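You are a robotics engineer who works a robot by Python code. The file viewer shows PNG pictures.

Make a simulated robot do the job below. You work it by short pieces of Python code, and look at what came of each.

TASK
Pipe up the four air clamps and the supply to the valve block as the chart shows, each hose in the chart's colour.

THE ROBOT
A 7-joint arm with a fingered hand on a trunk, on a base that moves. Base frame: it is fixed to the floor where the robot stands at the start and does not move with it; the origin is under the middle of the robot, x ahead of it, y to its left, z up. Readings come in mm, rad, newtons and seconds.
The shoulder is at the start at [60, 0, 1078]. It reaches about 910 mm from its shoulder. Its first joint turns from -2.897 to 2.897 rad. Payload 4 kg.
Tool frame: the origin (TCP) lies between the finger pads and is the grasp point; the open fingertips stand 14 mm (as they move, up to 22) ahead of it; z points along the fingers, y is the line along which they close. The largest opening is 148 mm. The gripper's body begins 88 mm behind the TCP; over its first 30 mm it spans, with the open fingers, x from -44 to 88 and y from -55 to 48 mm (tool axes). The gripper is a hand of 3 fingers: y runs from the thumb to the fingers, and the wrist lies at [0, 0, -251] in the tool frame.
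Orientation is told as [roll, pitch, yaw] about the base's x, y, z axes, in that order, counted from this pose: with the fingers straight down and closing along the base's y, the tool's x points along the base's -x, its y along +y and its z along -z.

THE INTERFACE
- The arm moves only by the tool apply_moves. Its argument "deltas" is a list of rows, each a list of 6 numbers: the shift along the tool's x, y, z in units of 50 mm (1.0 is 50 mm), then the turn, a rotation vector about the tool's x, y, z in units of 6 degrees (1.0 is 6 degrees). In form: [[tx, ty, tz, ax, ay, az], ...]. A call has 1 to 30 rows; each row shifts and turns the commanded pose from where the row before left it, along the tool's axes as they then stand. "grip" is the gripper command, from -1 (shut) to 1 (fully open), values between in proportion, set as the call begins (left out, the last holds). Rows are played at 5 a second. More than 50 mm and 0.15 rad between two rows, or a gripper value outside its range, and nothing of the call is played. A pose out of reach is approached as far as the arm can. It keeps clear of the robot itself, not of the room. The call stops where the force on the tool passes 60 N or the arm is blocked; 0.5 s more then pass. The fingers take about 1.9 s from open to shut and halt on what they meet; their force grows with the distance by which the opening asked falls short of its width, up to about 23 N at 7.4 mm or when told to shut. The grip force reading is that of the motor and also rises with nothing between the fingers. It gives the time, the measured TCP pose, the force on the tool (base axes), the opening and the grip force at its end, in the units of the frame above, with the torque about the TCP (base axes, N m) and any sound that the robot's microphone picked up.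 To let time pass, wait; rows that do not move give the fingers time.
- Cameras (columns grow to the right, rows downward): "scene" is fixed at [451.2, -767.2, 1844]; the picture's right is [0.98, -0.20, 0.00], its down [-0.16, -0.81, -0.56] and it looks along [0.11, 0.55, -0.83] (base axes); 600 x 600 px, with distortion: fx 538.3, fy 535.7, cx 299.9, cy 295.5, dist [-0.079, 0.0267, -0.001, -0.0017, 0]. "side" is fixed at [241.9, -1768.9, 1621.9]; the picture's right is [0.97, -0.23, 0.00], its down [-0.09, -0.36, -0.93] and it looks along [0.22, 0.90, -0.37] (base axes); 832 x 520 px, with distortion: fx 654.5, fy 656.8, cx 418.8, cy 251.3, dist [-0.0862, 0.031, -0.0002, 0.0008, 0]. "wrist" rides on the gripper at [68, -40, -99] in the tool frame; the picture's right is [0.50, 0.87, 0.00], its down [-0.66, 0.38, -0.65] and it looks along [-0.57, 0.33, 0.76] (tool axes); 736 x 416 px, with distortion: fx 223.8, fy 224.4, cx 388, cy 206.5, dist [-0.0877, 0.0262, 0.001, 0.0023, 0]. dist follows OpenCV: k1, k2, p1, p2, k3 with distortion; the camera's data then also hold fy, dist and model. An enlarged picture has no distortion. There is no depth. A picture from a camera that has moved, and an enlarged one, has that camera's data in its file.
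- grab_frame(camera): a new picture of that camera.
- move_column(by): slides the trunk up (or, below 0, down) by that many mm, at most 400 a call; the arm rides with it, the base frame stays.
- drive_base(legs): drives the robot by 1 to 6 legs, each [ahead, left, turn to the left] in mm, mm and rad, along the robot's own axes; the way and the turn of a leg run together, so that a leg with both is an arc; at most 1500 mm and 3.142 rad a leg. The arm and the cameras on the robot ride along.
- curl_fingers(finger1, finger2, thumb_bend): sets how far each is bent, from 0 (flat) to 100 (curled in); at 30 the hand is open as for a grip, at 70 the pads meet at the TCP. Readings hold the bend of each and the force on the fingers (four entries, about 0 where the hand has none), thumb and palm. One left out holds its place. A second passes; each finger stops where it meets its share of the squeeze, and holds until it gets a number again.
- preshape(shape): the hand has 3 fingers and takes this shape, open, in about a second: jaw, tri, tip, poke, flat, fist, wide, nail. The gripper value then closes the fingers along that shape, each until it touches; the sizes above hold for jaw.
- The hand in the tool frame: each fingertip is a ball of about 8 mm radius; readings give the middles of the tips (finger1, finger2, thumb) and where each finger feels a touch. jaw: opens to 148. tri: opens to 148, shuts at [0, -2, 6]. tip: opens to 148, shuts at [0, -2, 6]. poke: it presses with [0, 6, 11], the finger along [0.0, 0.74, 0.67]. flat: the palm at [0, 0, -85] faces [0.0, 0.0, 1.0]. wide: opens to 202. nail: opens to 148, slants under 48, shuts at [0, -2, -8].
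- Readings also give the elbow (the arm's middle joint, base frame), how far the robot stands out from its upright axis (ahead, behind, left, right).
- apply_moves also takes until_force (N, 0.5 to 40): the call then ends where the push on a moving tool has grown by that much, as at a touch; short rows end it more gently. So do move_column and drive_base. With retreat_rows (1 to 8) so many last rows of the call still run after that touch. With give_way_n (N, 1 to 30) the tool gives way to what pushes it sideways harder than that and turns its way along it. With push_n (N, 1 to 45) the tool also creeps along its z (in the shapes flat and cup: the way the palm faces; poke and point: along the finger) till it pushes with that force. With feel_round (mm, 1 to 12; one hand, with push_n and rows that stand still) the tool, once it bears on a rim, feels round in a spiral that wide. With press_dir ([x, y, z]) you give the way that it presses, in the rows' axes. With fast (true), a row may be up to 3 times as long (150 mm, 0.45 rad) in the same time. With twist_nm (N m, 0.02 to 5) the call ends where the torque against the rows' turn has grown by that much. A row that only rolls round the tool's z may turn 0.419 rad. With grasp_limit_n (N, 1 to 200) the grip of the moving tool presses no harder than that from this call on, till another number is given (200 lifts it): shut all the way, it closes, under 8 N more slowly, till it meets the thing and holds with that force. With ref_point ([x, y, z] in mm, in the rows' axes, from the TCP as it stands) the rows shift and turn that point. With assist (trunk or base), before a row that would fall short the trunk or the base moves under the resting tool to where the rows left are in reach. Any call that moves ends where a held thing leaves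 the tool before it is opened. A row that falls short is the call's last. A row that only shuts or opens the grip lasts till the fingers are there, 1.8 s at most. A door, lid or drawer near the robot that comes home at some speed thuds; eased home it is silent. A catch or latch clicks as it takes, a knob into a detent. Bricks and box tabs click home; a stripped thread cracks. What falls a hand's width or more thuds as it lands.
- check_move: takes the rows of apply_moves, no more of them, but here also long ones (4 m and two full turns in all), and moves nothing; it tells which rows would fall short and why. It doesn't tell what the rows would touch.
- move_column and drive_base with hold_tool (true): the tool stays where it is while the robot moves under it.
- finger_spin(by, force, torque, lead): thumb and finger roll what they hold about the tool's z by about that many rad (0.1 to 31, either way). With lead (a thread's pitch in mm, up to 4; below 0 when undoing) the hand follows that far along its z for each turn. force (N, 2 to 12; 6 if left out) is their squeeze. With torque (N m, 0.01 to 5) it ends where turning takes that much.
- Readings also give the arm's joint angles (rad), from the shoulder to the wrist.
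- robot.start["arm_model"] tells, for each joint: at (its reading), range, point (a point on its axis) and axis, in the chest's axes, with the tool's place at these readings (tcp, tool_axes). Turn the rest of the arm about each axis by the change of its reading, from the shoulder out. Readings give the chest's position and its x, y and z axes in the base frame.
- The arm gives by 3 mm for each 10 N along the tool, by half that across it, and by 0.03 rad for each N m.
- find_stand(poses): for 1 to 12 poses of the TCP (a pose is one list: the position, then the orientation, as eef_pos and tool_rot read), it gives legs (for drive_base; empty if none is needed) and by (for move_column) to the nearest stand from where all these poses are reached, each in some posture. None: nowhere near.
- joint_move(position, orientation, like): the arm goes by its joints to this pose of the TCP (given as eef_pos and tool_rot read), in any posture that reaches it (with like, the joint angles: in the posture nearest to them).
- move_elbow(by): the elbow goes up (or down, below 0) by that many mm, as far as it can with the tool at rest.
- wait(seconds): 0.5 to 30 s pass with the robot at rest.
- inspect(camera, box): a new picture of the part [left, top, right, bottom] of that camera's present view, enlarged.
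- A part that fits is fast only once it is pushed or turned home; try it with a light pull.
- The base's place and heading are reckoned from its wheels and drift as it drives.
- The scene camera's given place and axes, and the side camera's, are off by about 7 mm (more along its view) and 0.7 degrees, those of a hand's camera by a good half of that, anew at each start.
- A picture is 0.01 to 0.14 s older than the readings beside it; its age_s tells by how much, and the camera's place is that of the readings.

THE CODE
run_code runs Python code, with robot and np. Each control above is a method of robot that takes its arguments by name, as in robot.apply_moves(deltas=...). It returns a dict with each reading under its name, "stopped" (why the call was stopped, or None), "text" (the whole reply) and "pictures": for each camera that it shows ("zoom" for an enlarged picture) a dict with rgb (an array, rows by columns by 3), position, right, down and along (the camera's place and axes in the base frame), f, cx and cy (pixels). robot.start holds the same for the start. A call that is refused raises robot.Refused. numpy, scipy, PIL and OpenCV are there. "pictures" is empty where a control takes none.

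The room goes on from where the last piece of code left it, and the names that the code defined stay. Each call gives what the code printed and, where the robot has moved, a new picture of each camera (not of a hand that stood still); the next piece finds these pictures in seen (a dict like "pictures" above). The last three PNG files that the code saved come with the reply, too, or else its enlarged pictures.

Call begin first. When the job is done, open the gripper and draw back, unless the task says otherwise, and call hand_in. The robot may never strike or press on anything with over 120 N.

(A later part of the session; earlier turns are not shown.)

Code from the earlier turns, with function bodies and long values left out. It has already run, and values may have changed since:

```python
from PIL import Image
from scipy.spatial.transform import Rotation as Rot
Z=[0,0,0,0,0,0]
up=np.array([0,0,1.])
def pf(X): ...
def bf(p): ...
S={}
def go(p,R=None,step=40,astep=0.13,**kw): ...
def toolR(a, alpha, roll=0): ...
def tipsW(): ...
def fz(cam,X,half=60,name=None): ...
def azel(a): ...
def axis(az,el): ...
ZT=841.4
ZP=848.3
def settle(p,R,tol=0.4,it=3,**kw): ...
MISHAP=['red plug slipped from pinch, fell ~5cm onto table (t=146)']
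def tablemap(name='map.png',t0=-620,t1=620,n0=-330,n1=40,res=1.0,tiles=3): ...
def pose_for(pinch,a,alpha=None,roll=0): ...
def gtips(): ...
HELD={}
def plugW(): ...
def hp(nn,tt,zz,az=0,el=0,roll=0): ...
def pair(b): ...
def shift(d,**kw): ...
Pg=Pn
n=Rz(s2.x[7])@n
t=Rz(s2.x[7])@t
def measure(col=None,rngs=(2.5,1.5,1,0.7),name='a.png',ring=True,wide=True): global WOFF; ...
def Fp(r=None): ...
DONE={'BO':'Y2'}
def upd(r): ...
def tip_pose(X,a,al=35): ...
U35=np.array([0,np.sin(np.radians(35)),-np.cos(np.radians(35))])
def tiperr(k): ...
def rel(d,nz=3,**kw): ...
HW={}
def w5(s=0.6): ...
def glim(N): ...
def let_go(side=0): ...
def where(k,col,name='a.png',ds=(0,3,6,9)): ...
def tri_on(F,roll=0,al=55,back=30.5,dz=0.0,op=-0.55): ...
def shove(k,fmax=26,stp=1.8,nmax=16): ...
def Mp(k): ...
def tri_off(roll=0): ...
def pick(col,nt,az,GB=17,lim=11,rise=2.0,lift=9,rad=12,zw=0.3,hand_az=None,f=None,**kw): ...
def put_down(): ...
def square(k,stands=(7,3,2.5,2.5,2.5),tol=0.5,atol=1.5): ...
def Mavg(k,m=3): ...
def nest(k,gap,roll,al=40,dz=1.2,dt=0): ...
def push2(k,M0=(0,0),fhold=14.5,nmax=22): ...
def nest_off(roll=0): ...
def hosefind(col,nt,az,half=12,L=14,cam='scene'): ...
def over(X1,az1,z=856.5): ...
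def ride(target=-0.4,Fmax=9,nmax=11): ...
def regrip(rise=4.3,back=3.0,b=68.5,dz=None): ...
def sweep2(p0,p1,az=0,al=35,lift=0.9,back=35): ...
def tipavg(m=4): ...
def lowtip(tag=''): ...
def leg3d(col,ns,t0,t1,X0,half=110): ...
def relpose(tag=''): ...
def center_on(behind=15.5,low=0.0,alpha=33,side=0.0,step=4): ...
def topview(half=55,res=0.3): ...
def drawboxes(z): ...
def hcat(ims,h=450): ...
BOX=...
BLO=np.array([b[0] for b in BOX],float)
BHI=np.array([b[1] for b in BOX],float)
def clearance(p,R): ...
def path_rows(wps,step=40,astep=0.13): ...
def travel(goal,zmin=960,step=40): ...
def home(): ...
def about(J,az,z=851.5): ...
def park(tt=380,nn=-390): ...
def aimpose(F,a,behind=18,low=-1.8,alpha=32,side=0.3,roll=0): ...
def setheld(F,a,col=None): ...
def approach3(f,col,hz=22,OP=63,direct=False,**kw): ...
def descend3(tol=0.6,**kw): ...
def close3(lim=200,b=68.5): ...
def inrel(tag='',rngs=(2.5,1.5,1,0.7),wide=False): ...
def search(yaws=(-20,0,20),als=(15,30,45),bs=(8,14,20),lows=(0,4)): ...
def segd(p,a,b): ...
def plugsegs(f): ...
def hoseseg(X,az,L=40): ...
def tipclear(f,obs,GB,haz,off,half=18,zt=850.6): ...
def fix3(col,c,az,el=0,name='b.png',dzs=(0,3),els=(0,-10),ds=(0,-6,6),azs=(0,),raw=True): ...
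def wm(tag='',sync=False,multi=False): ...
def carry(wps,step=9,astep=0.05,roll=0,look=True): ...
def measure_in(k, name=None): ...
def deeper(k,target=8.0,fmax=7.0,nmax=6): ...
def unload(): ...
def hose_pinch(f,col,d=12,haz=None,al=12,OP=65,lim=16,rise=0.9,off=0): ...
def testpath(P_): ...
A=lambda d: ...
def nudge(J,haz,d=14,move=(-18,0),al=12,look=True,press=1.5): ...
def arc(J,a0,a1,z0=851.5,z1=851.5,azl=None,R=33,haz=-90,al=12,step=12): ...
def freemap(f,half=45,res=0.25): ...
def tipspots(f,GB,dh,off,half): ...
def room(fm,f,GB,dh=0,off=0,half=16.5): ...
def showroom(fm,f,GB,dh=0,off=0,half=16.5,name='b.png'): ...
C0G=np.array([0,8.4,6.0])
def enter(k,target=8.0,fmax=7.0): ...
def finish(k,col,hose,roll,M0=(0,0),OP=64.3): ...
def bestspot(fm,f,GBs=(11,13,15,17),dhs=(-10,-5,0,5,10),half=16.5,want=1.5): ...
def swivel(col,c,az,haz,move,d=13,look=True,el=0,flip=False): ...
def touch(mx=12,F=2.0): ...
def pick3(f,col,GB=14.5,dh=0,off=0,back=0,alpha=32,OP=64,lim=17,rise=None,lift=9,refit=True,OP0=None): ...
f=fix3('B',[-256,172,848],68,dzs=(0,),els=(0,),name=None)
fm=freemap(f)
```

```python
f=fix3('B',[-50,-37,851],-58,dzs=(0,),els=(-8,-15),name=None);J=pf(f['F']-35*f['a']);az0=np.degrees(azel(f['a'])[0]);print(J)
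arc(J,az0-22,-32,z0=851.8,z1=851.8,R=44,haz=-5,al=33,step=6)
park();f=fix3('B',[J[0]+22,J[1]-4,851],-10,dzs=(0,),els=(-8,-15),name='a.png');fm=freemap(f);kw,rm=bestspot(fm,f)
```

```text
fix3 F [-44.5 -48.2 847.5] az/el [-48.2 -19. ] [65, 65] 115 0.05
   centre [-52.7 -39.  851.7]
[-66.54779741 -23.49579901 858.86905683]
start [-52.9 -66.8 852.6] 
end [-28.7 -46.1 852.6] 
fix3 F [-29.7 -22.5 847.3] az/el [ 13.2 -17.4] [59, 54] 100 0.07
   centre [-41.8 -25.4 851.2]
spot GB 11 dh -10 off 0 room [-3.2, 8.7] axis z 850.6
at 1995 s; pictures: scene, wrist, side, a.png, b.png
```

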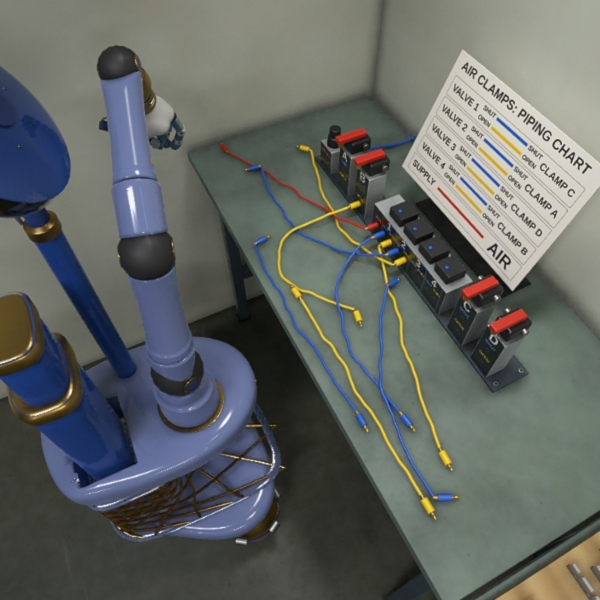

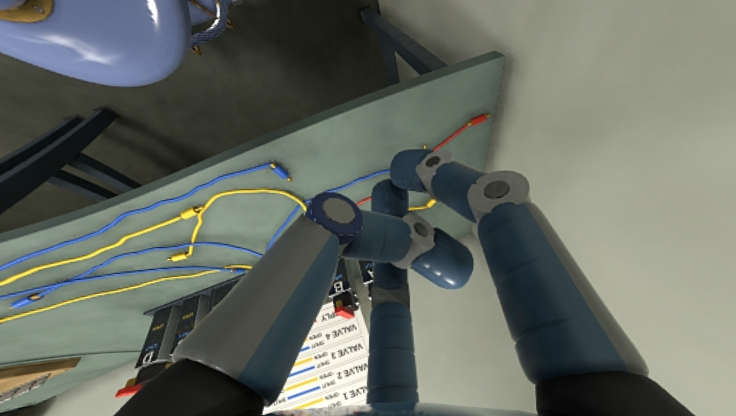

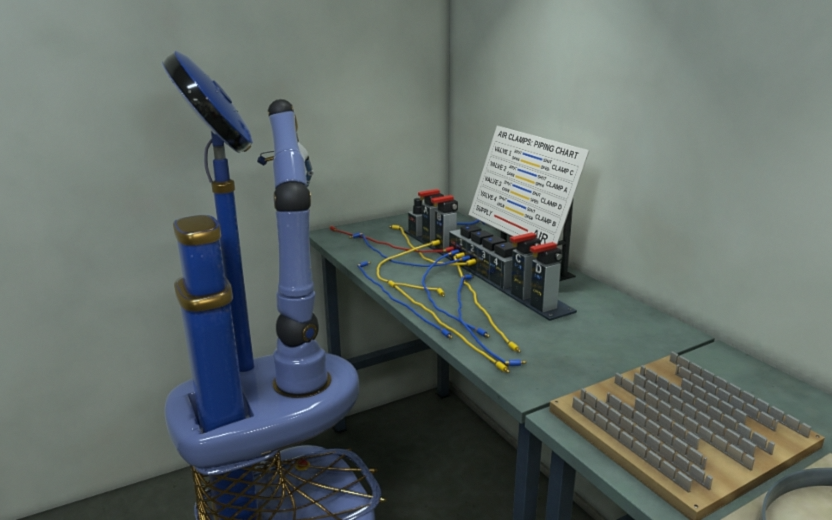

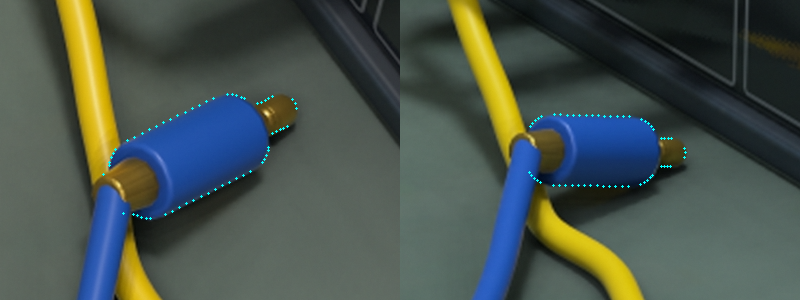

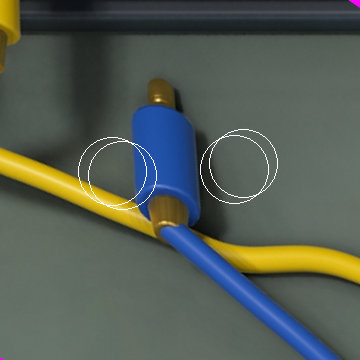

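```python
BOX0=list(BOX)
def reboxes():
    global BLO,BHI,BOX
    extra=[]
    for k in DONE:
        q=pf(Pg[k]);extra.append(((-30,q[1]-3.2,q[2]-3.2),(0,q[1]+3.2,q[2]+3.2)))
    BOX=BOX0[:-1]+extra+BOX0[-1:];BLO=np.array([b[0] for b in BOX],float);BHI=np.array([b[1] for b in BOX],float)
reboxes()
for nm,P in dict(v=pose_for(Pg['3S']-16*n,n,33,12),nest=pose_for(Pg['3S']-32*n,n,40,12),here=pose_for(bf([-42,-25,851]),A(5),18)).items(): print(nm,np.round(clearance(*P),1))
X1,az1=hosefind('B',(-96,-68),52,half=12,L=10)
nudge(X1,az1,d=0,move=(-32,-40),look=False,press=2.0)
park();Image.fromarray(fz('scene',bf([-85,-70,850]),70)['rgb']).save('a.png')
```

```text
v [37.   6.7]
nest [60.9  8.9]
here [33.3  5.3]
hose at [-94.3 -69.3 844.2] az 46.8 10 res 0.05
down [[-97.3, -64.6, 852.0], [-87.5, -73.9, 851.4]] [0.5 0.4 1.3] stopped in row 15: t
at 2020 s; pictures: scene, wrist, side, a.png
```

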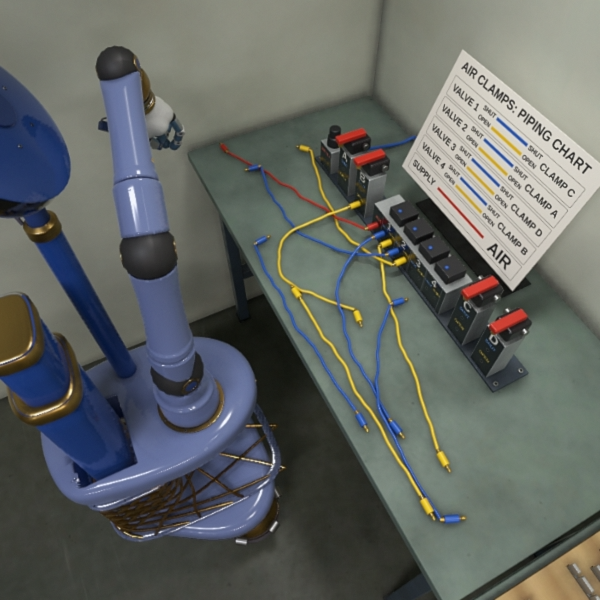

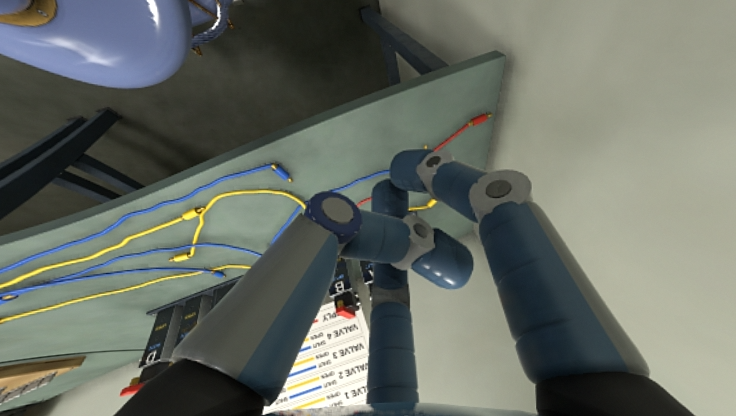

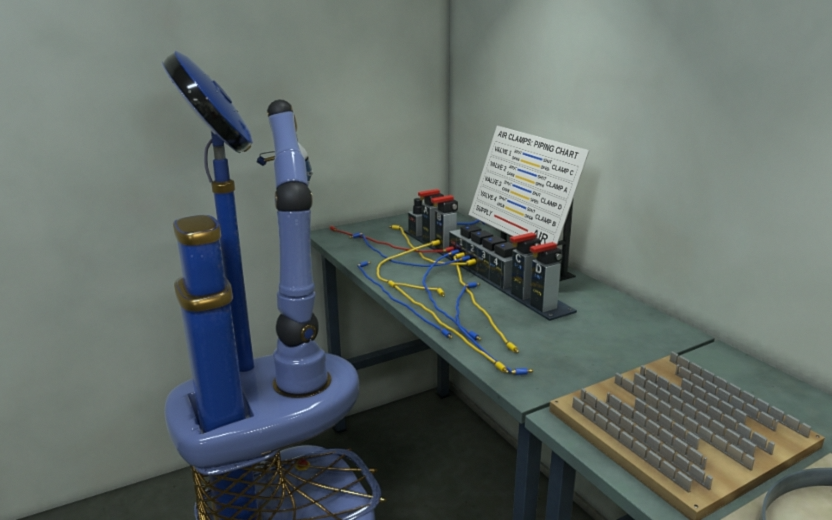

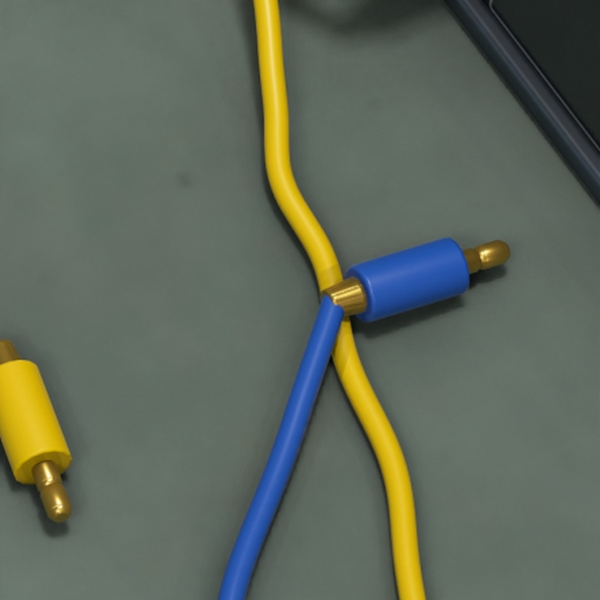

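```python
def carry(wps,step=9,astep=0.05,roll=0,look=True,amax=4.2):
    P_=[hp(w[0],w[1],w[2],w[3],0,w[4] if len(w)>4 else roll) for w in wps]
    tx=robot.check_move(deltas=path_rows(P_,step=150,astep=0.4))['text']
    if 'every row' not in tx: raise RuntimeError(tx)
    for w in wps:
        r=go(*hp(w[0],w[1],w[2],w[3],0,w[4] if len(w)>4 else roll),step=step,astep=astep);g=gtips()
        if r['stopped']: raise RuntimeError(r['stopped'])
        if min(r['finger forces'][:2])<1.5 or np.linalg.norm(g[0]-g[1])<20: raise RuntimeError('lost it')
        if look:
            wm(str([round(float(x)) for x in w]),sync=True)
            if S['wm']['inl']>=15 and (S['wm']['above']>amax or abs(S['wm']['yaw'])>16): raise RuntimeError('hold is creeping')
f=fix3('B',[-62,-78,850],-8,dzs=(0,),els=(-6,-12),name=None);fm=freemap(f);kw,rm=bestspot(fm,f,GBs=(13,15,17))
assert rm>-0.5
pick3(f,'B',alpha=34,**kw)
carry([(-55,-70,885,-3,4),(-42,-32,887,0,12),(-27,-30,884,0,12)])
dep=enter('3S');measure_in('3S','a.png')
```

```text
fix3 F [-46.6 -75.8 847.7] az/el [-4.8 -4.1] [60, 61] 117 0.06
   centre [-59.5 -74.7 848.6]
spot GB 13 dh 0 off 0 room [2.1, 9.2] axis z 848.6
   above inl 114 [39, 53, 28] behind 18.5 side 1.4 low 20.4 yaw 0.6 alpha 34.1
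   refit d [ 0.8 -1.1  0.8] [ 0.3 -0.1]
touch [[-58.6, -59.9, 851.9], [-60.3, -94.2, 850.5]] [ 0.1 -0.5  1.6] stopped in row 9: th
rise 1.6 bend [66.0, 67.0] ff [7.1, 6.4] gap 25.0 F [ 0.4 -0.1  1.9]
held behind 14.1 above 2.5 yaw -5.1 alpha 31.1 inl 29 c [-1.  6.  7.] gap 24.3 ff [5.7, 5.3] F [ 0.2 -0.5 -0.6]
[-55, -70, 885, -3, 4] behind 14.8 above 3.2 yaw -3.8 alpha 29.0 inl 26 c [-1.  6.  7.] gap 24.3 ff [5.5, 5.3] F [ 0.1 -0.8  0.4]
[-42, -32, 887, 0, 12] behind 15.1 above 3.5 yaw -3.6 alpha 29.2 inl 27 c [-1.  6.  7.] gap 24.3 ff [5.5, 5.4] F [-0.5 -0.4 -0.1]
[-27, -30, 884, 0, 12] behind 14.6 above 3.2 yaw -3.5 alpha 29.4 inl 25 c [-1.  6.  7.] gap 24.3 ff [5.5, 5.4] F [-0.3 -0.7 -1.1]
held F [-29.8 -30.7 884.7] az/el [-0.1 -2.5] [35, 31, 0] 52 0.15
   tip [-15.8 -30.7 884.1] yaw/alpha [-4.  31.4] pinch behind 12.3 side 0.2 above 3.2 woff [0. 0. 0.]
   err [-15.8  -0.6  -0.1]
held F [-17.1 -28.6 883.5] az/el [-0.5  0.1] [34, 31, 6] 60 0.16
   tip [ -3.1 -28.7 883.6] yaw/alpha [-4.5 31.3] pinch behind 12.7 side -0.9 above 1.7 woff [0. 0. 0.]
   err [-3.1  1.4 -0.6]
held F [-16.9 -30.5 884.5] az/el [-0.3  0.6] [35, 30, 5] 57 0.15
   tip [ -2.9 -30.6 884.7] yaw/alpha [-4.2 30.8] pinch behind 12.0 side -0.2 above 2.6 woff [0. 0. 0.]
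   err [-2.9 -0.5  0.5]
held F [-15.9 -28.7 882.6] az/el [ 0.3 -0.3] [31, 29, 4] 51 0.17
   tip [ -1.9 -28.7 882.5] yaw/alpha [-3.7 31.8] pinch behind 13.5 side -1.0 above 4.1 woff [0. 0. 0.]
   err [-1.9  1.4 -1.6]
held F [-16.7 -30.5 884.4] az/el [-0.9  0.1] [36, 30, 5] 56 0.14
   tip [ -2.7 -30.8 884.5] yaw/alpha [-4.9 31.3] pinch behind 12.5 side -1.3 above 1.6 woff [0. 0. 0.]
   err [-2.7 -0.7  0.3]
   depth 3.3 az 1.2 el -0.4 inl 50 F [-1.  -0.  -0.3] ff [5.6, 5.4] tips [[-24.0, 11.0, 6.0], [-24.0, -12.0, 0.0]]
   depth 3.5 az 0.8 el -0.2 inl 50 F [-1.7 -0.3 -0.2] ff [5.6, 5.5] tips [[-26.0, 10.0, 5.0], [-23.0, -13.0, 1.0]]
   depth 4.2 az 0.8 el 0.3 inl 48 F [-2.8 -0.1  0.2] ff [5.9, 5.8] tips [[-23.0, 11.0, 4.0], [-22.0, -12.0, -0.0]]
   depth 4.6 az 0.3 el 0.6 inl 49 F [-4.3 -0.7  0.4] ff [5.9, 6.1] tips [[-22.0, 12.0, 4.0], [-20.0, -11.0, 0.0]]
   depth 5.0 az 0.8 el -0.9 inl 49 F [-4.5 -0.2  0.1] ff [6.1, 6.2] tips [[-22.0, 10.0, 7.0], [-21.0, -13.0, 1.0]]
   depth 7.8 az -0.2 el -0.1 inl 46 F [-3.8 -0.5 -0.4] ff [5.9, 6.3] tips [[-20.0, 12.0, 6.0], [-19.0, -12.0, -0.0]]
   depth 7.2 az 2.0 el -3.3 inl 40 F [-5.2 -0.6 -0.1] ff [5.8, 6.6] tips [[-20.0, 11.0, 6.0], [-18.0, -12.0, 1.0]]
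   depth 8.3 az -1.7 el 0.4 inl 49 F [-6.2 -2.1  0.1] ff [5.7, 7.4] tips [[-17.0, 11.0, 5.0], [-17.0, -11.0, 0.0]]
   depth 7.8 az -0.0 el -0.3 inl 47 F [-6.2 -2.1  0.1] ff [5.7, 7.4] tips [[-17.0, 11.0, 5.0], [-17.0, -11.0, 0.0]]
at 2051 s; pictures: scene, wrist, side, b.png, a.png
```

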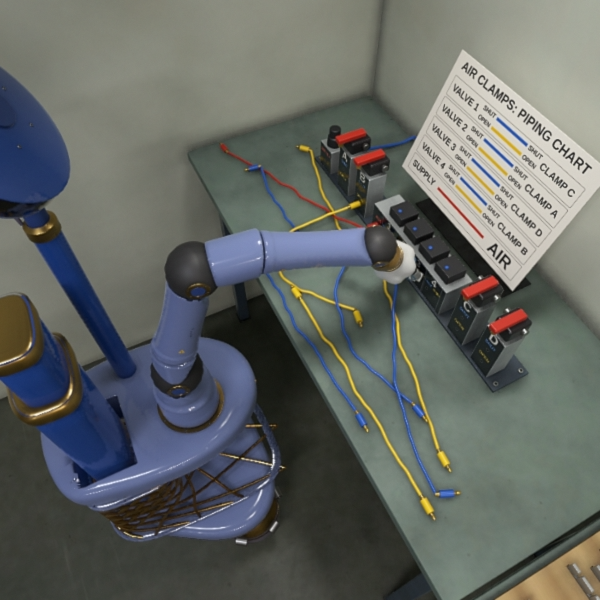

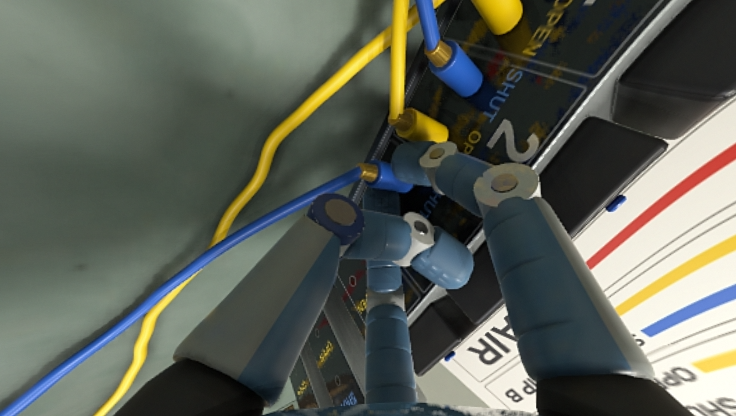

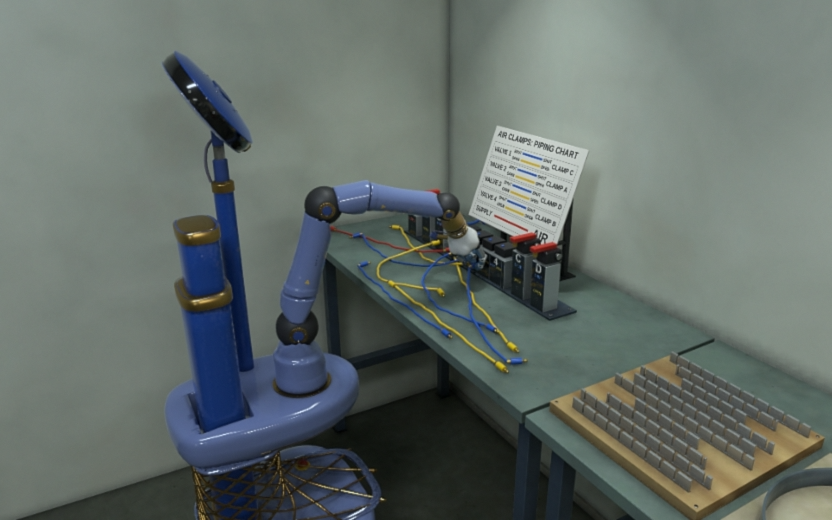

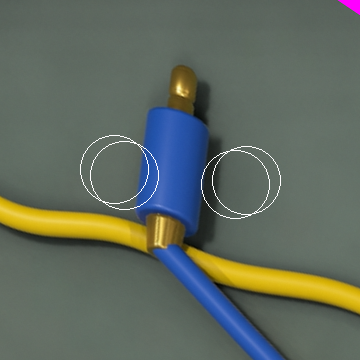

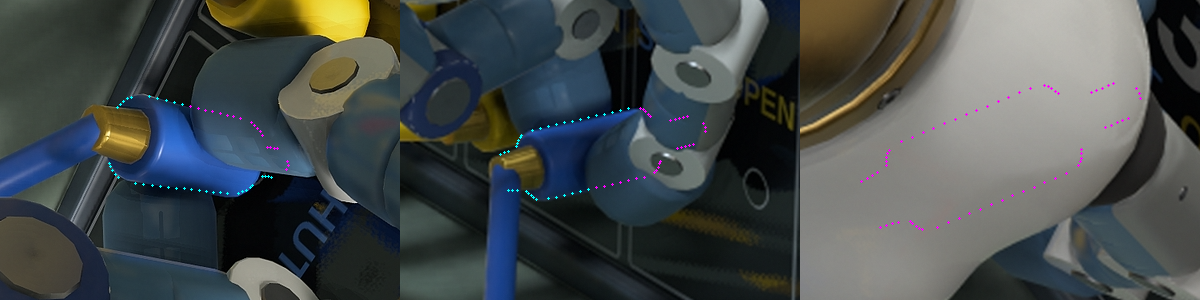

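```python
def nest(k,gap,roll,al=40,dz=1.4,dt=0,b=32.2):
    q=pf(Pg[k]);X=bf([-gap-b,q[1]+dt,q[2]+dz]);go(*pose_for(X,n,al,roll),step=4,astep=0.05);w5()
    pair(70);T=[]
    for i in range(3): rel(up*0.001,nz=1);T.append(pf(tipsW()[:2])-q)
    T=np.mean(T,0);print('nest tips',T.round(1).tolist(),'F',Fp().round(1),'ff',S['r']['finger forces'][:2]);return T
def square(k,stands=(7,3,2.5,2.5,2.5),tol=0.55,atol=1.5):
    for j,sd in enumerate(stands):
        f=HELD['f'];e=tiperr(k);ang=np.degrees(np.arccos(np.clip(f['a']@n,-1,1)))
        if j>0 and np.hypot(e[1],e[2])<tol and ang<atol and -4.6<e[0]<-1: break
        rv=np.cross(f['a'],n)*(1.0 if ang>1.3 else 0);Q=Rot.from_rotvec(rv).as_matrix();tip=f['F']+14*f['a'];g=1.0 if j==0 else 0.6
        tgt=tip+(-sd-e[0])*n*(1 if j==0 or not -4<e[0]<-1.5 else 0)-g*(e[1]*t+e[2]*up);p1=tgt+Q@(S['p']-tip)
        upd(robot.apply_moves(deltas=path_rows([(p1,Q@S['R'])],step=3,astep=0.03)+[Z]*2))
        if min(S['r']['finger forces'][:2])<1.5: raise RuntimeError('lost')
        f=measure(wide=False,name=None);print('   err',tiperr(k).round(1))
        if f['inl']<36: raise RuntimeError('poor fit')
    return tiperr(k)
finish('3S','B','B3',12);reboxes()
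```

```text
unloaded [-0.3 -1.4  1.2]
   depth 8.7 az -2.4 el 2.3 inl 75 F [0.1 0.2 0.1] ff [0.1, 0.0] tips [[-14.0, 17.0, 7.0], [-13.0, -15.0, 1.0]]
nest tips [[-38.9, 8.3, 4.1], [-37.7, -11.4, 0.4]] F [-0.1 -1.5  0.2] ff [7.7, 8.4]
   depth 8.8 az -2.9 el 4.6 inl 42 F [-0.1 -1.5  0.2] ff [7.7, 8.4] tips [[-39.0, 8.0, 4.0], [-38.0, -11.0, 0.0]]
  x 1.8 F [-2.3 -0.5 -0.7] Merr [-48.  -0.] tips [[-38.1, 10.1, 4.2], [-36.7, -10.5, 0.6]] ff [8.6, 8.5]
  x 3.6 F [-4.2 -0.2 -0.1] Merr [-11. -32.] tips [[-35.0, 8.8, 4.7], [-34.9, -11.2, 0.6]] ff [11.5, 9.0]
  x 5.4 F [-7.1  1.3  0.2] Merr [19. 82.] tips [[-35.3, 7.8, 4.3], [-34.6, -11.7, 0.9]] ff [12.6, 9.3]
  x 7.2 F [-7.6 -0.3  1.3] Merr [ 27. -16.] tips [[-34.0, 7.5, 3.8], [-33.7, -12.3, -1.1]] ff [12.4, 11.7]
  x 9.0 F [-10.2  -0.6   0.2] Merr [75. 13.] tips [[-31.6, 7.9, 4.7], [-32.8, -11.1, -0.0]] ff [13.3, 12.2]
  x 10.8 F [-11.4   1.    1.3] Merr [-3. 15.] tips [[-32.2, 7.0, 5.5], [-30.5, -12.0, 3.1]] ff [12.1, 9.8]
  !! heard snap at 2069.9
  x 12.4 F [-11.1   0.5   0.8] Merr [ 23. -47.] tips [[-30.0, 7.3, 4.1], [-28.4, -11.7, 1.7]] ff [11.3, 10.1]
True
3S F [ -0.4 -30.5 884.3] az/el [-0.1  2.1] [51, 51] 89 0.13
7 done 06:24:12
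at 2079 s; pictures: scene, wrist, side, a.png, map.png
```

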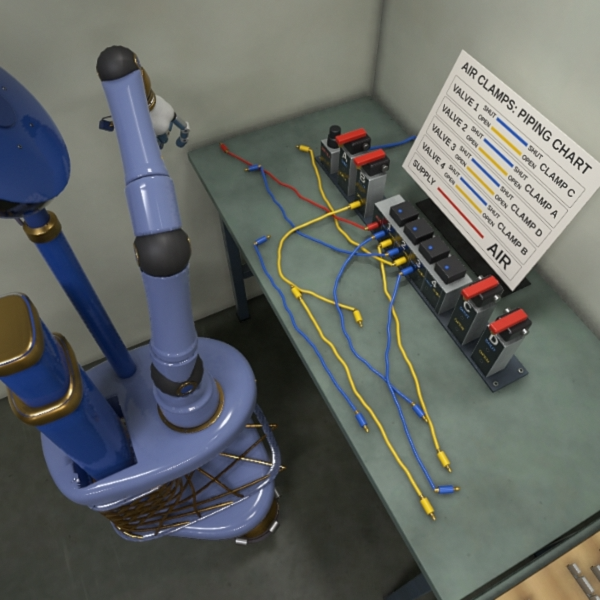

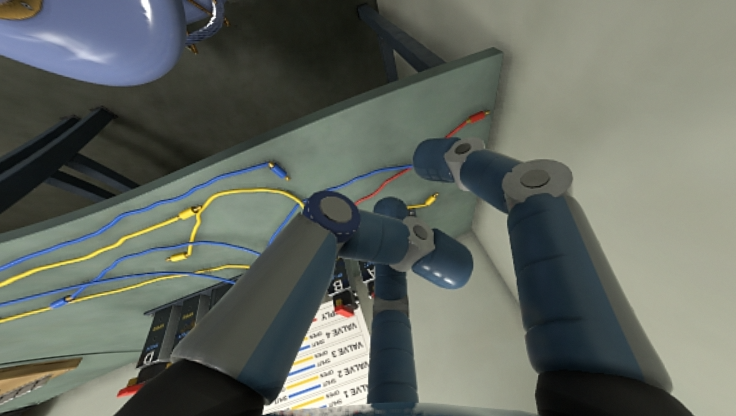

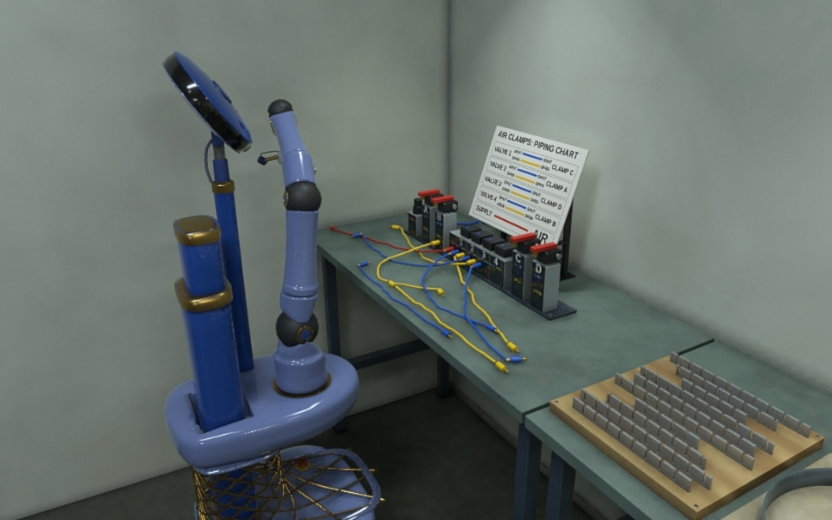

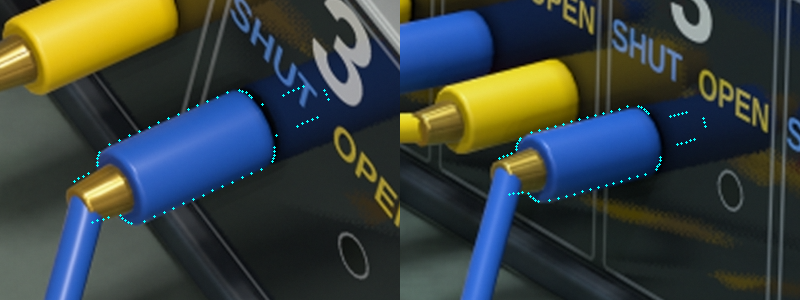

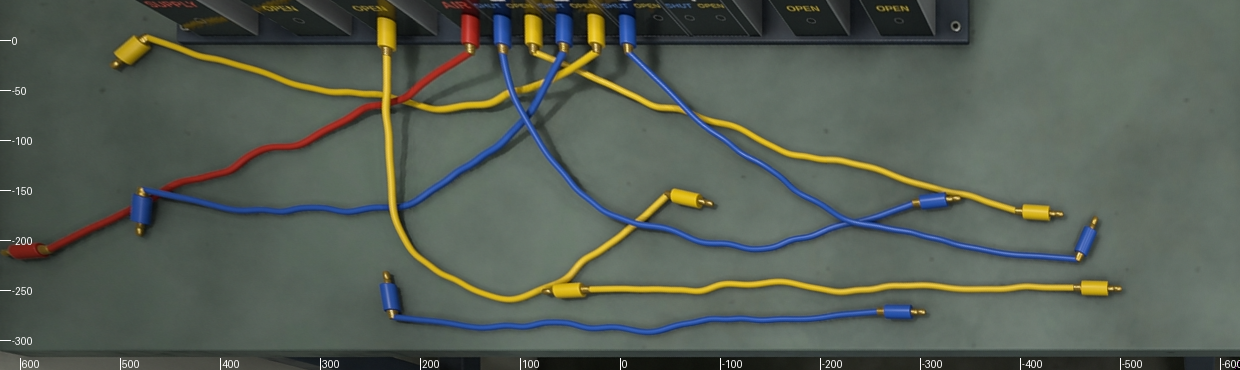

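```python
X1,az1=hosefind('Y',(-249,-25),90,half=10,L=10)
nudge(X1,az1,d=0,move=(0,-62),look=False,press=2.0);park()
J=swivel('Y',(-249,-12),92,92,(16,0),d=12)
park();f=fix3('Y',[J[0]+20,J[1]+9,848],25,dzs=(0,),els=(0,),name=None);fm=freemap(f);kw,rm=bestspot(fm,f,GBs=(15,17))
```

```text
hose at [-248.9  -25.   844.2] az 90.6 10 res 0.10
down [[-256.4, -25.9, 852.6], [-243.4, -25.2, 852.3]] [-0.3  0.4  0.6] stopped in row 13: t
fix3 F [-253.    -2.5  854.4] az/el [92.1  6.4] [17, 13] 30 0.09
   centre [-252.5  -15.4  853. ]
Traceback (most recent call last):
  File "code224", line 3, in <module>
    J=swivel('Y',(-249,-12),92,92,(16,0),d=12)
  File "code213", line 3, in swivel
    if f['inl']<50: raise RuntimeError('poor fix')
                    ^^^^^^^^^^^^^^^^^^^^^^^^^^^^^^
RuntimeError: poor fix
at 2103 s; pictures: scene, wrist, side, 3317_zoom.png, 3332_zoom.png, 3333_zoom.png
```

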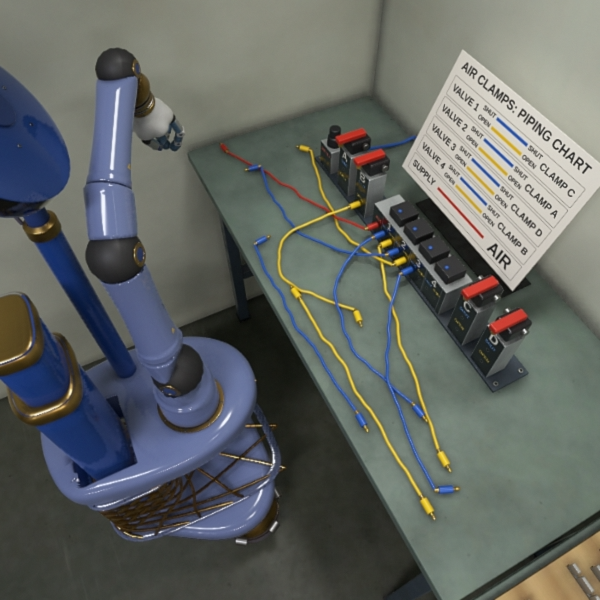

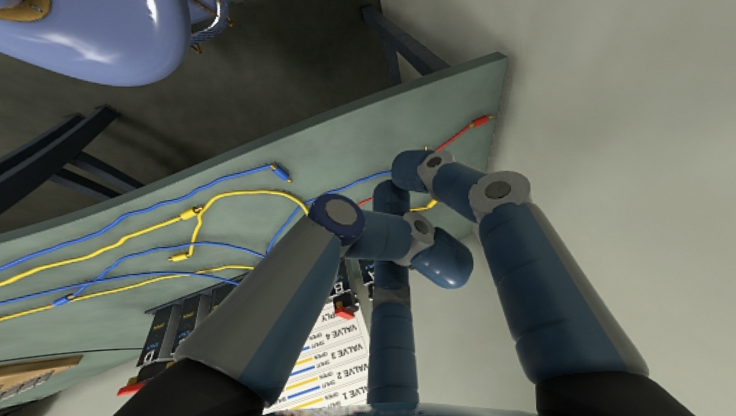

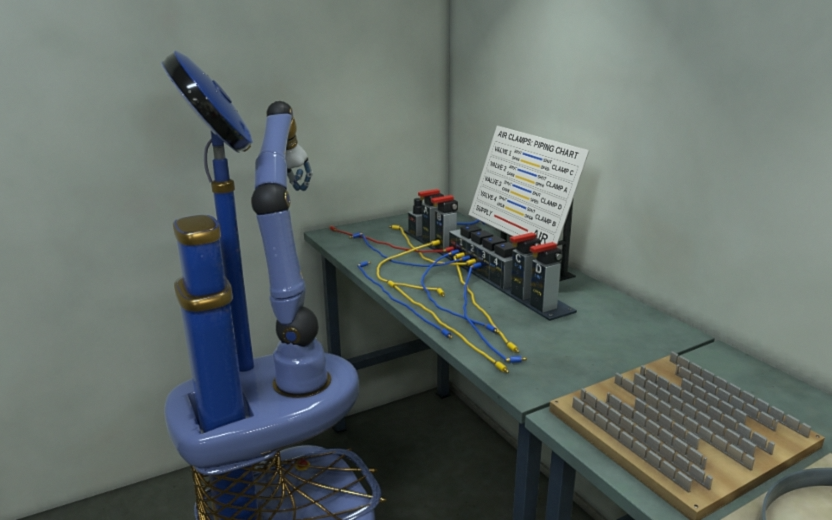

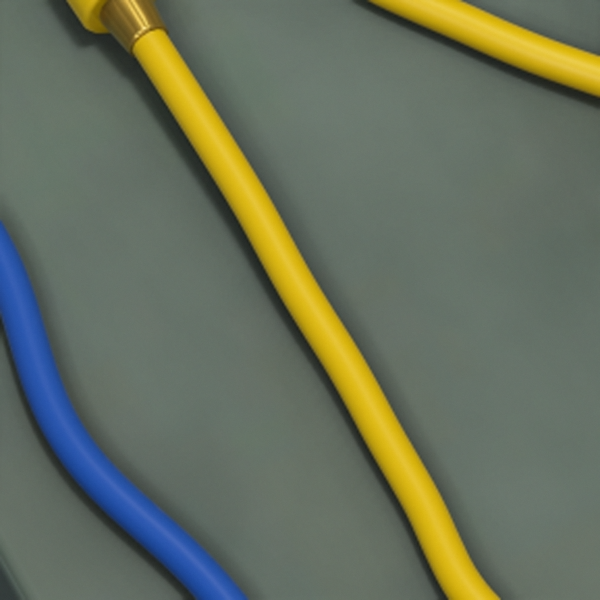

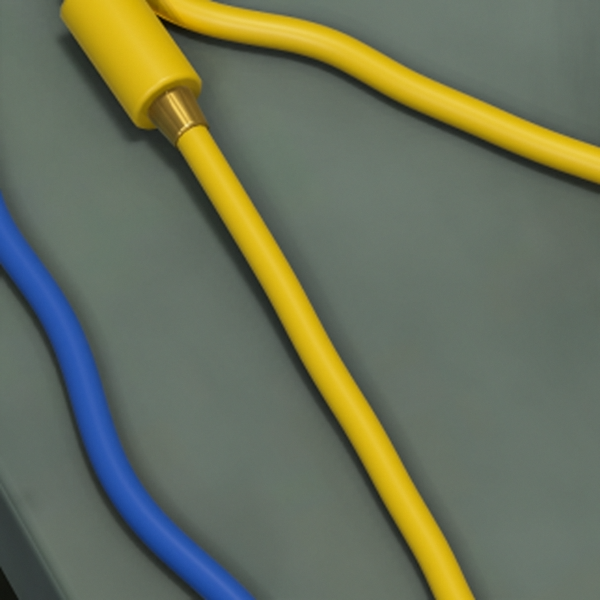

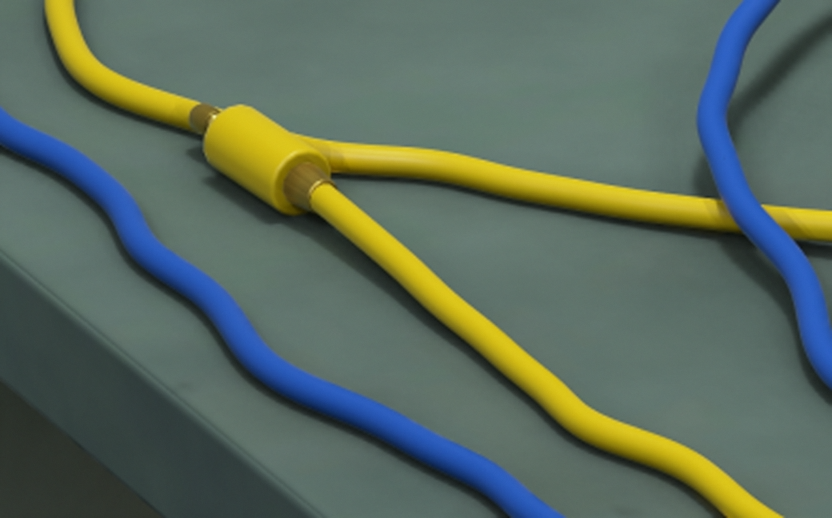

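```python
def nudge(J,haz,d=14,move=(-18,0),al=12,look=True,press=1.5,hold=1.0):
    ah=A(haz);X=(J-d*ah)*[1,1,0]+up*(ZT+12);glim(200);pair(70);ims=[]
    travel(tip_pose(X+up*25,ah,al));settle(*tip_pose(X+up*10,ah,al),tol=0.7,it=2);w5(0.5);F0=Fp()[2]
    r=upd(robot.apply_moves(deltas=path_rows([(S['p']-up*15,None)],step=1.0),until_force=max(press,2.0)));w5(0.5)
    for i in range(4):
        if Fp()[2]-F0>=hold: break
        rel(-up*0.9,nz=3)
    print('down',pf(tipsW()[:2]).round(1).tolist(),Fp().round(1),(r['stopped'] or 'NO TOUCH')[:20])
    if look: ims.append(fz('side',J+up*5,45)['rgb'])
    for i in range(2):
        rel((move[0]*n+move[1]*t)/2,step=2.5,nz=1)
        if look: ims.append(fz('side',J+up*5,45)['rgb'])
    print('   end F',Fp().round(1));rel(up*8,step=1.5,nz=0);rel(up*25,step=10,nz=1)
    if look: ims.append(fz('side',J+up*5,45)['rgb']);Image.fromarray(np.vstack([hcat(ims[:2],330),hcat(ims[2:],330)])).save('a.png')
home()
X1,az1=hosefind('Y',(-249,-25),90,half=10,L=10)
nudge(X1,az1,d=0,move=(0,-62),look=False,hold=2.8);park()
J=swivel('Y',(-249,-12),92,92,(16,0),d=12)
park();f=fix3('Y',[J[0]+20,J[1]+9,848],25,dzs=(0,),els=(0,),name=None);fm=freemap(f);kw,rm=bestspot(fm,f,GBs=(15,17))
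```

```text
[-0.923, 0.047, 0.374, 1.065, -0.171, 1.714, 0.421] None
hose at [-250.7  -25.   844.2] az 89.8 10 res 0.03
down [[-256.7, -27.1, 850.6], [-243.5, -26.4, 850.3]] [0.1 0.1 3. ] stopped in row 15: t
   end F [0.7 1.2 0.4]
fix3 F [-254.8   -0.3  847.4] az/el [96.3  0.6] [67, 57] 111 0.1
   centre [-253.3  -13.2  847.3]
hose at [-250.   -55.1  844.2] az 90.6 9 res 0.05
down [[-257.1, -48.8, 851.8], [-242.2, -49.5, 851.0]] [0.1 0.5 1.9] stopped in row 15: t
   end F [-0.8  0.6  1.2]
fix3 F [-202.1  -21.3  847.3] az/el [19.7  1.4] [65, 48] 87 0.13
   centre [-214.3  -25.7  847. ]
spot GB 15 dh 0 off 0 room [14.6, 9.3] axis z 846.9
at 2152 s; pictures: scene, wrist, side, a.png, b.png
```

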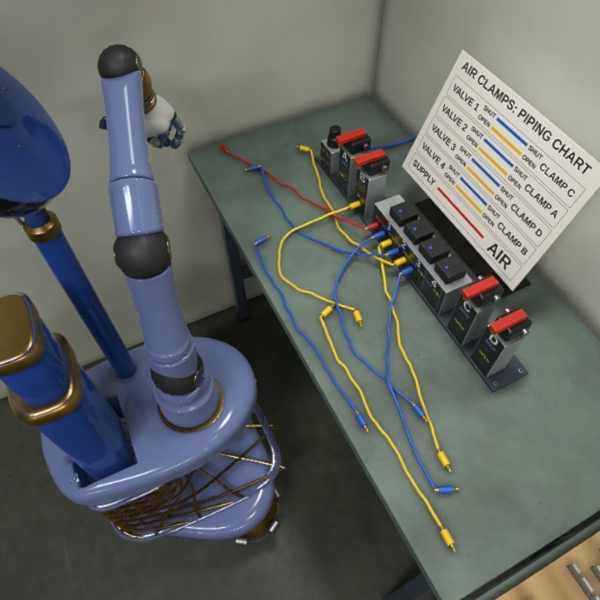

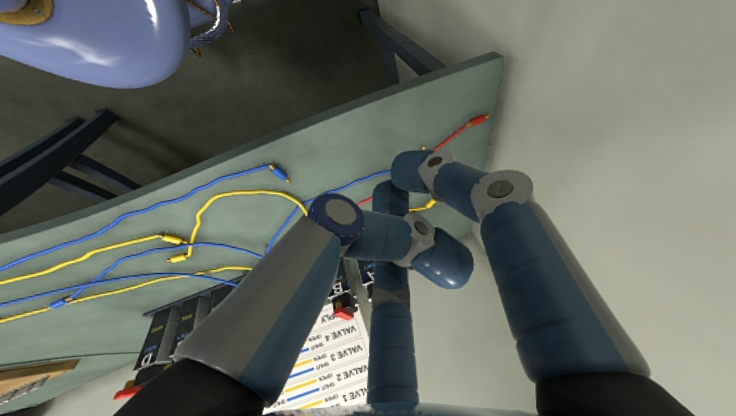

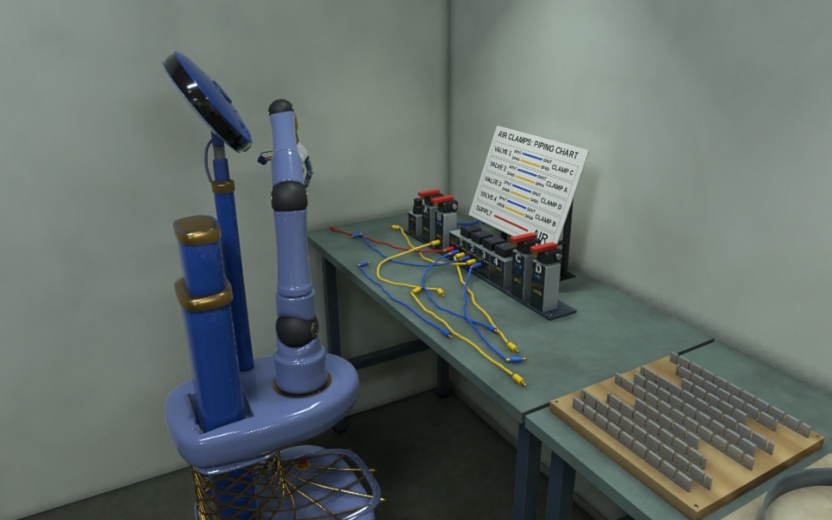

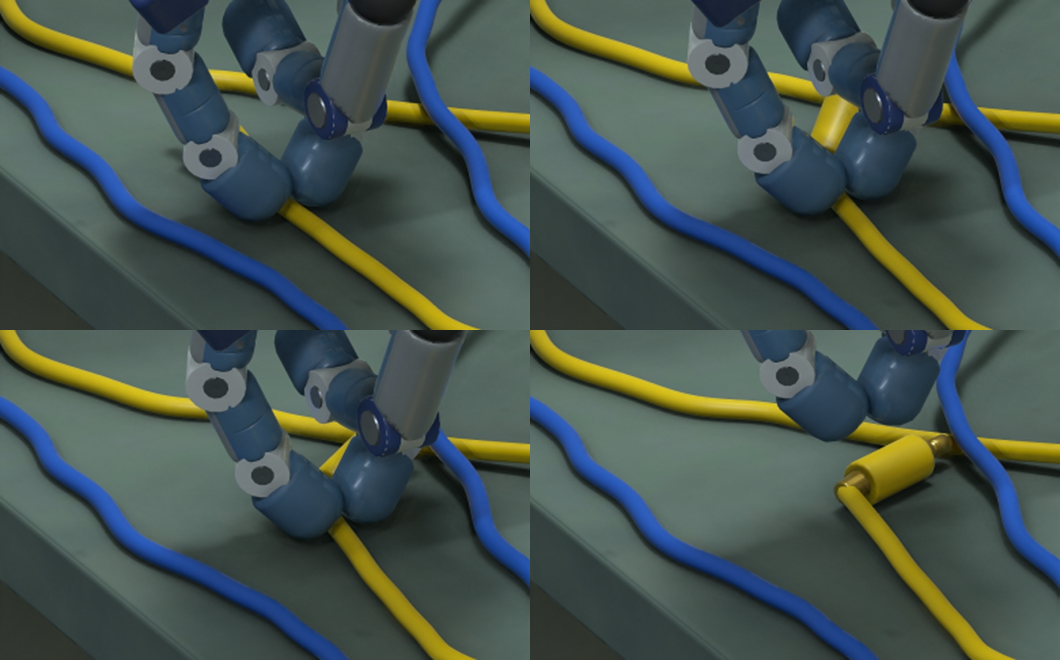

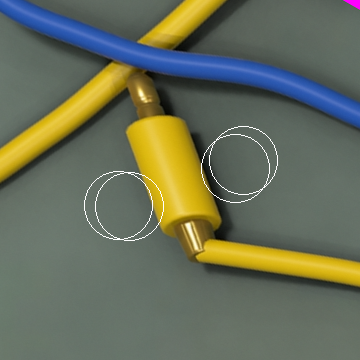

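```python
pick3(f,'Y',GB=16,alpha=34,rise=1.25,lift=2)
carry([(-210,-24,852,18),(-208,-26,885,12),(-160,-45,925,5),(-95,-58,915,0,6),(-45,-60,889,0,12),(-27,-60,884,0,12)])
dep=enter('3O');measure_in('3O','a.png')
```

```text
above inl 80 [45, 41, 16] behind 20.5 side -0.1 low 21.6 yaw 0.0 alpha 35.5
   refit d [-0.6 -0.3  2. ] [-0.4 -1.6]
touch [[-223.0, -10.9, 849.1], [-212.6, -44.7, 850.1]] [0.  0.3 2.3] stopped in row 9: th
STOPPED stopped in row 1: the held thing left the tool; the commanded pose is now the measured one
rise 1.2 bend [66.0, 66.0] ff [7.1, 8.1] gap 25.4 F [ 0.5 -0.   4.4]
held behind 14.3 above 1.8 yaw 1.8 alpha 34.1 inl 31 c [-1.  6.  7.] gap 24.1 ff [6.5, 5.6] F [0.7 0.5 3.1]
[-210, -24, 852, 18] behind 13.9 above 1.9 yaw -0.4 alpha 35.7 inl 30 c [-1.  6.  7.] gap 23.7 ff [5.0, 5.1] F [-1.5 -1.  -0.3]
[-208, -26, 885, 12] behind 14.0 above 1.9 yaw 0.4 alpha 36.1 inl 32 c [-1.  6.  7.] gap 23.7 ff [5.0, 5.2] F [0.6 0.5 0.2]
[-160, -45, 925, 5] behind 15.0 above 2.5 yaw 2.7 alpha 33.7 inl 30 c [-1.  6.  7.] gap 23.7 ff [4.9, 5.1] F [-1.  -0.1 -0.6]
[-95, -58, 915, 0, 6] behind 14.2 above 2.2 yaw 1.9 alpha 33.5 inl 33 c [-1.  6.  7.] gap 23.7 ff [4.9, 5.2] F [ 0.8  0.4 -0.9]
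[-45, -60, 889, 0, 12] behind 14.2 above 2.6 yaw 1.4 alpha 33.8 inl 31 c [-1.  6.  7.] gap 23.7 ff [4.9, 5.0] F [-0.1  0.3 -0.3]
[-27, -60, 884, 0, 12] behind 14.3 above 2.7 yaw 1.6 alpha 34.0 inl 31 c [-1.  6.  7.] gap 23.7 ff [4.8, 5.0] F [ 0.2  0.7 -0.6]
held F [-28.9 -59.8 883.7] az/el [-0.6 -1.9] [32, 29, 16] 69 0.11
   tip [-14.9 -59.9 883.2] yaw/alpha [ 0.3 35.7] pinch behind 14.1 side 1.7 above 2.6 woff [0. 0. 0.]
   err [-14.9   0.   -0.9]
held F [-16.8 -59.9 883.2] az/el [-0.6  0.4] [30, 30, 16] 67 0.11
   tip [ -2.8 -60.  883.3] yaw/alpha [-0.4 35.2] pinch behind 13.7 side -1.2 above 4.3 woff [0. 0. 0.]
   err [-2.8 -0.1 -0.9]
held F [-16.9 -59.8 884.1] az/el [-0.2  0.5] [32, 30, 17] 70 0.11
   tip [ -2.9 -59.9 884.2] yaw/alpha [ 0.1 35.2] pinch behind 14.4 side -0.8 above 4.2 woff [0. 0. 0.]
   err [-2.9  0.1  0.1]
   depth 2.5 az 0.8 el -0.2 inl 61 F [-0.7  0.   0.2] ff [4.9, 5.2] tips [[-24.0, 10.0, 7.0], [-25.0, -12.0, 1.0]]
   depth 3.2 az -0.1 el 0.3 inl 62 F [-1.9 -0.8  0. ] ff [5.0, 5.4] tips [[-24.0, 11.0, 6.0], [-23.0, -13.0, -0.0]]
   depth 3.6 az -0.0 el 0.5 inl 61 F [-2.7 -0.5  0.1] ff [5.0, 5.6] tips [[-22.0, 12.0, 6.0], [-22.0, -11.0, 0.0]]
   depth 4.6 az -0.7 el 0.7 inl 56 F [-3.8 -0.4  0.1] ff [5.3, 5.9] tips [[-22.0, 10.0, 5.0], [-23.0, -13.0, -1.0]]
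   depth 5.5 az -0.6 el -0.5 inl 58 F [-4.  -0.3  0.2] ff [5.5, 5.8] tips [[-22.0, 10.0, 7.0], [-22.0, -13.0, 1.0]]
   depth 7.3 az 0.8 el -1.4 inl 59 F [-2.9 -0.2 -0.1] ff [5.5, 5.6] tips [[-21.0, 10.0, 7.0], [-21.0, -14.0, 1.0]]
   depth 7.7 az 1.5 el -0.1 inl 48 F [-4.3  0.2  0.3] ff [5.8, 5.7] tips [[-20.0, 10.0, 7.0], [-20.0, -13.0, 1.0]]
   depth 7.8 az 0.0 el -0.1 inl 65 F [-5.2 -0.5  0.2] ff [5.4, 6.0] tips [[-19.0, 10.0, 7.0], [-19.0, -13.0, 1.0]]
   depth 8.4 az -0.9 el 0.8 inl 58 F [-5.5 -0.7  0.4] ff [5.6, 6.1] tips [[-17.0, 12.0, 7.0], [-17.0, -12.0, 2.0]]
at 2190 s; pictures: scene, wrist, side, a.png
```

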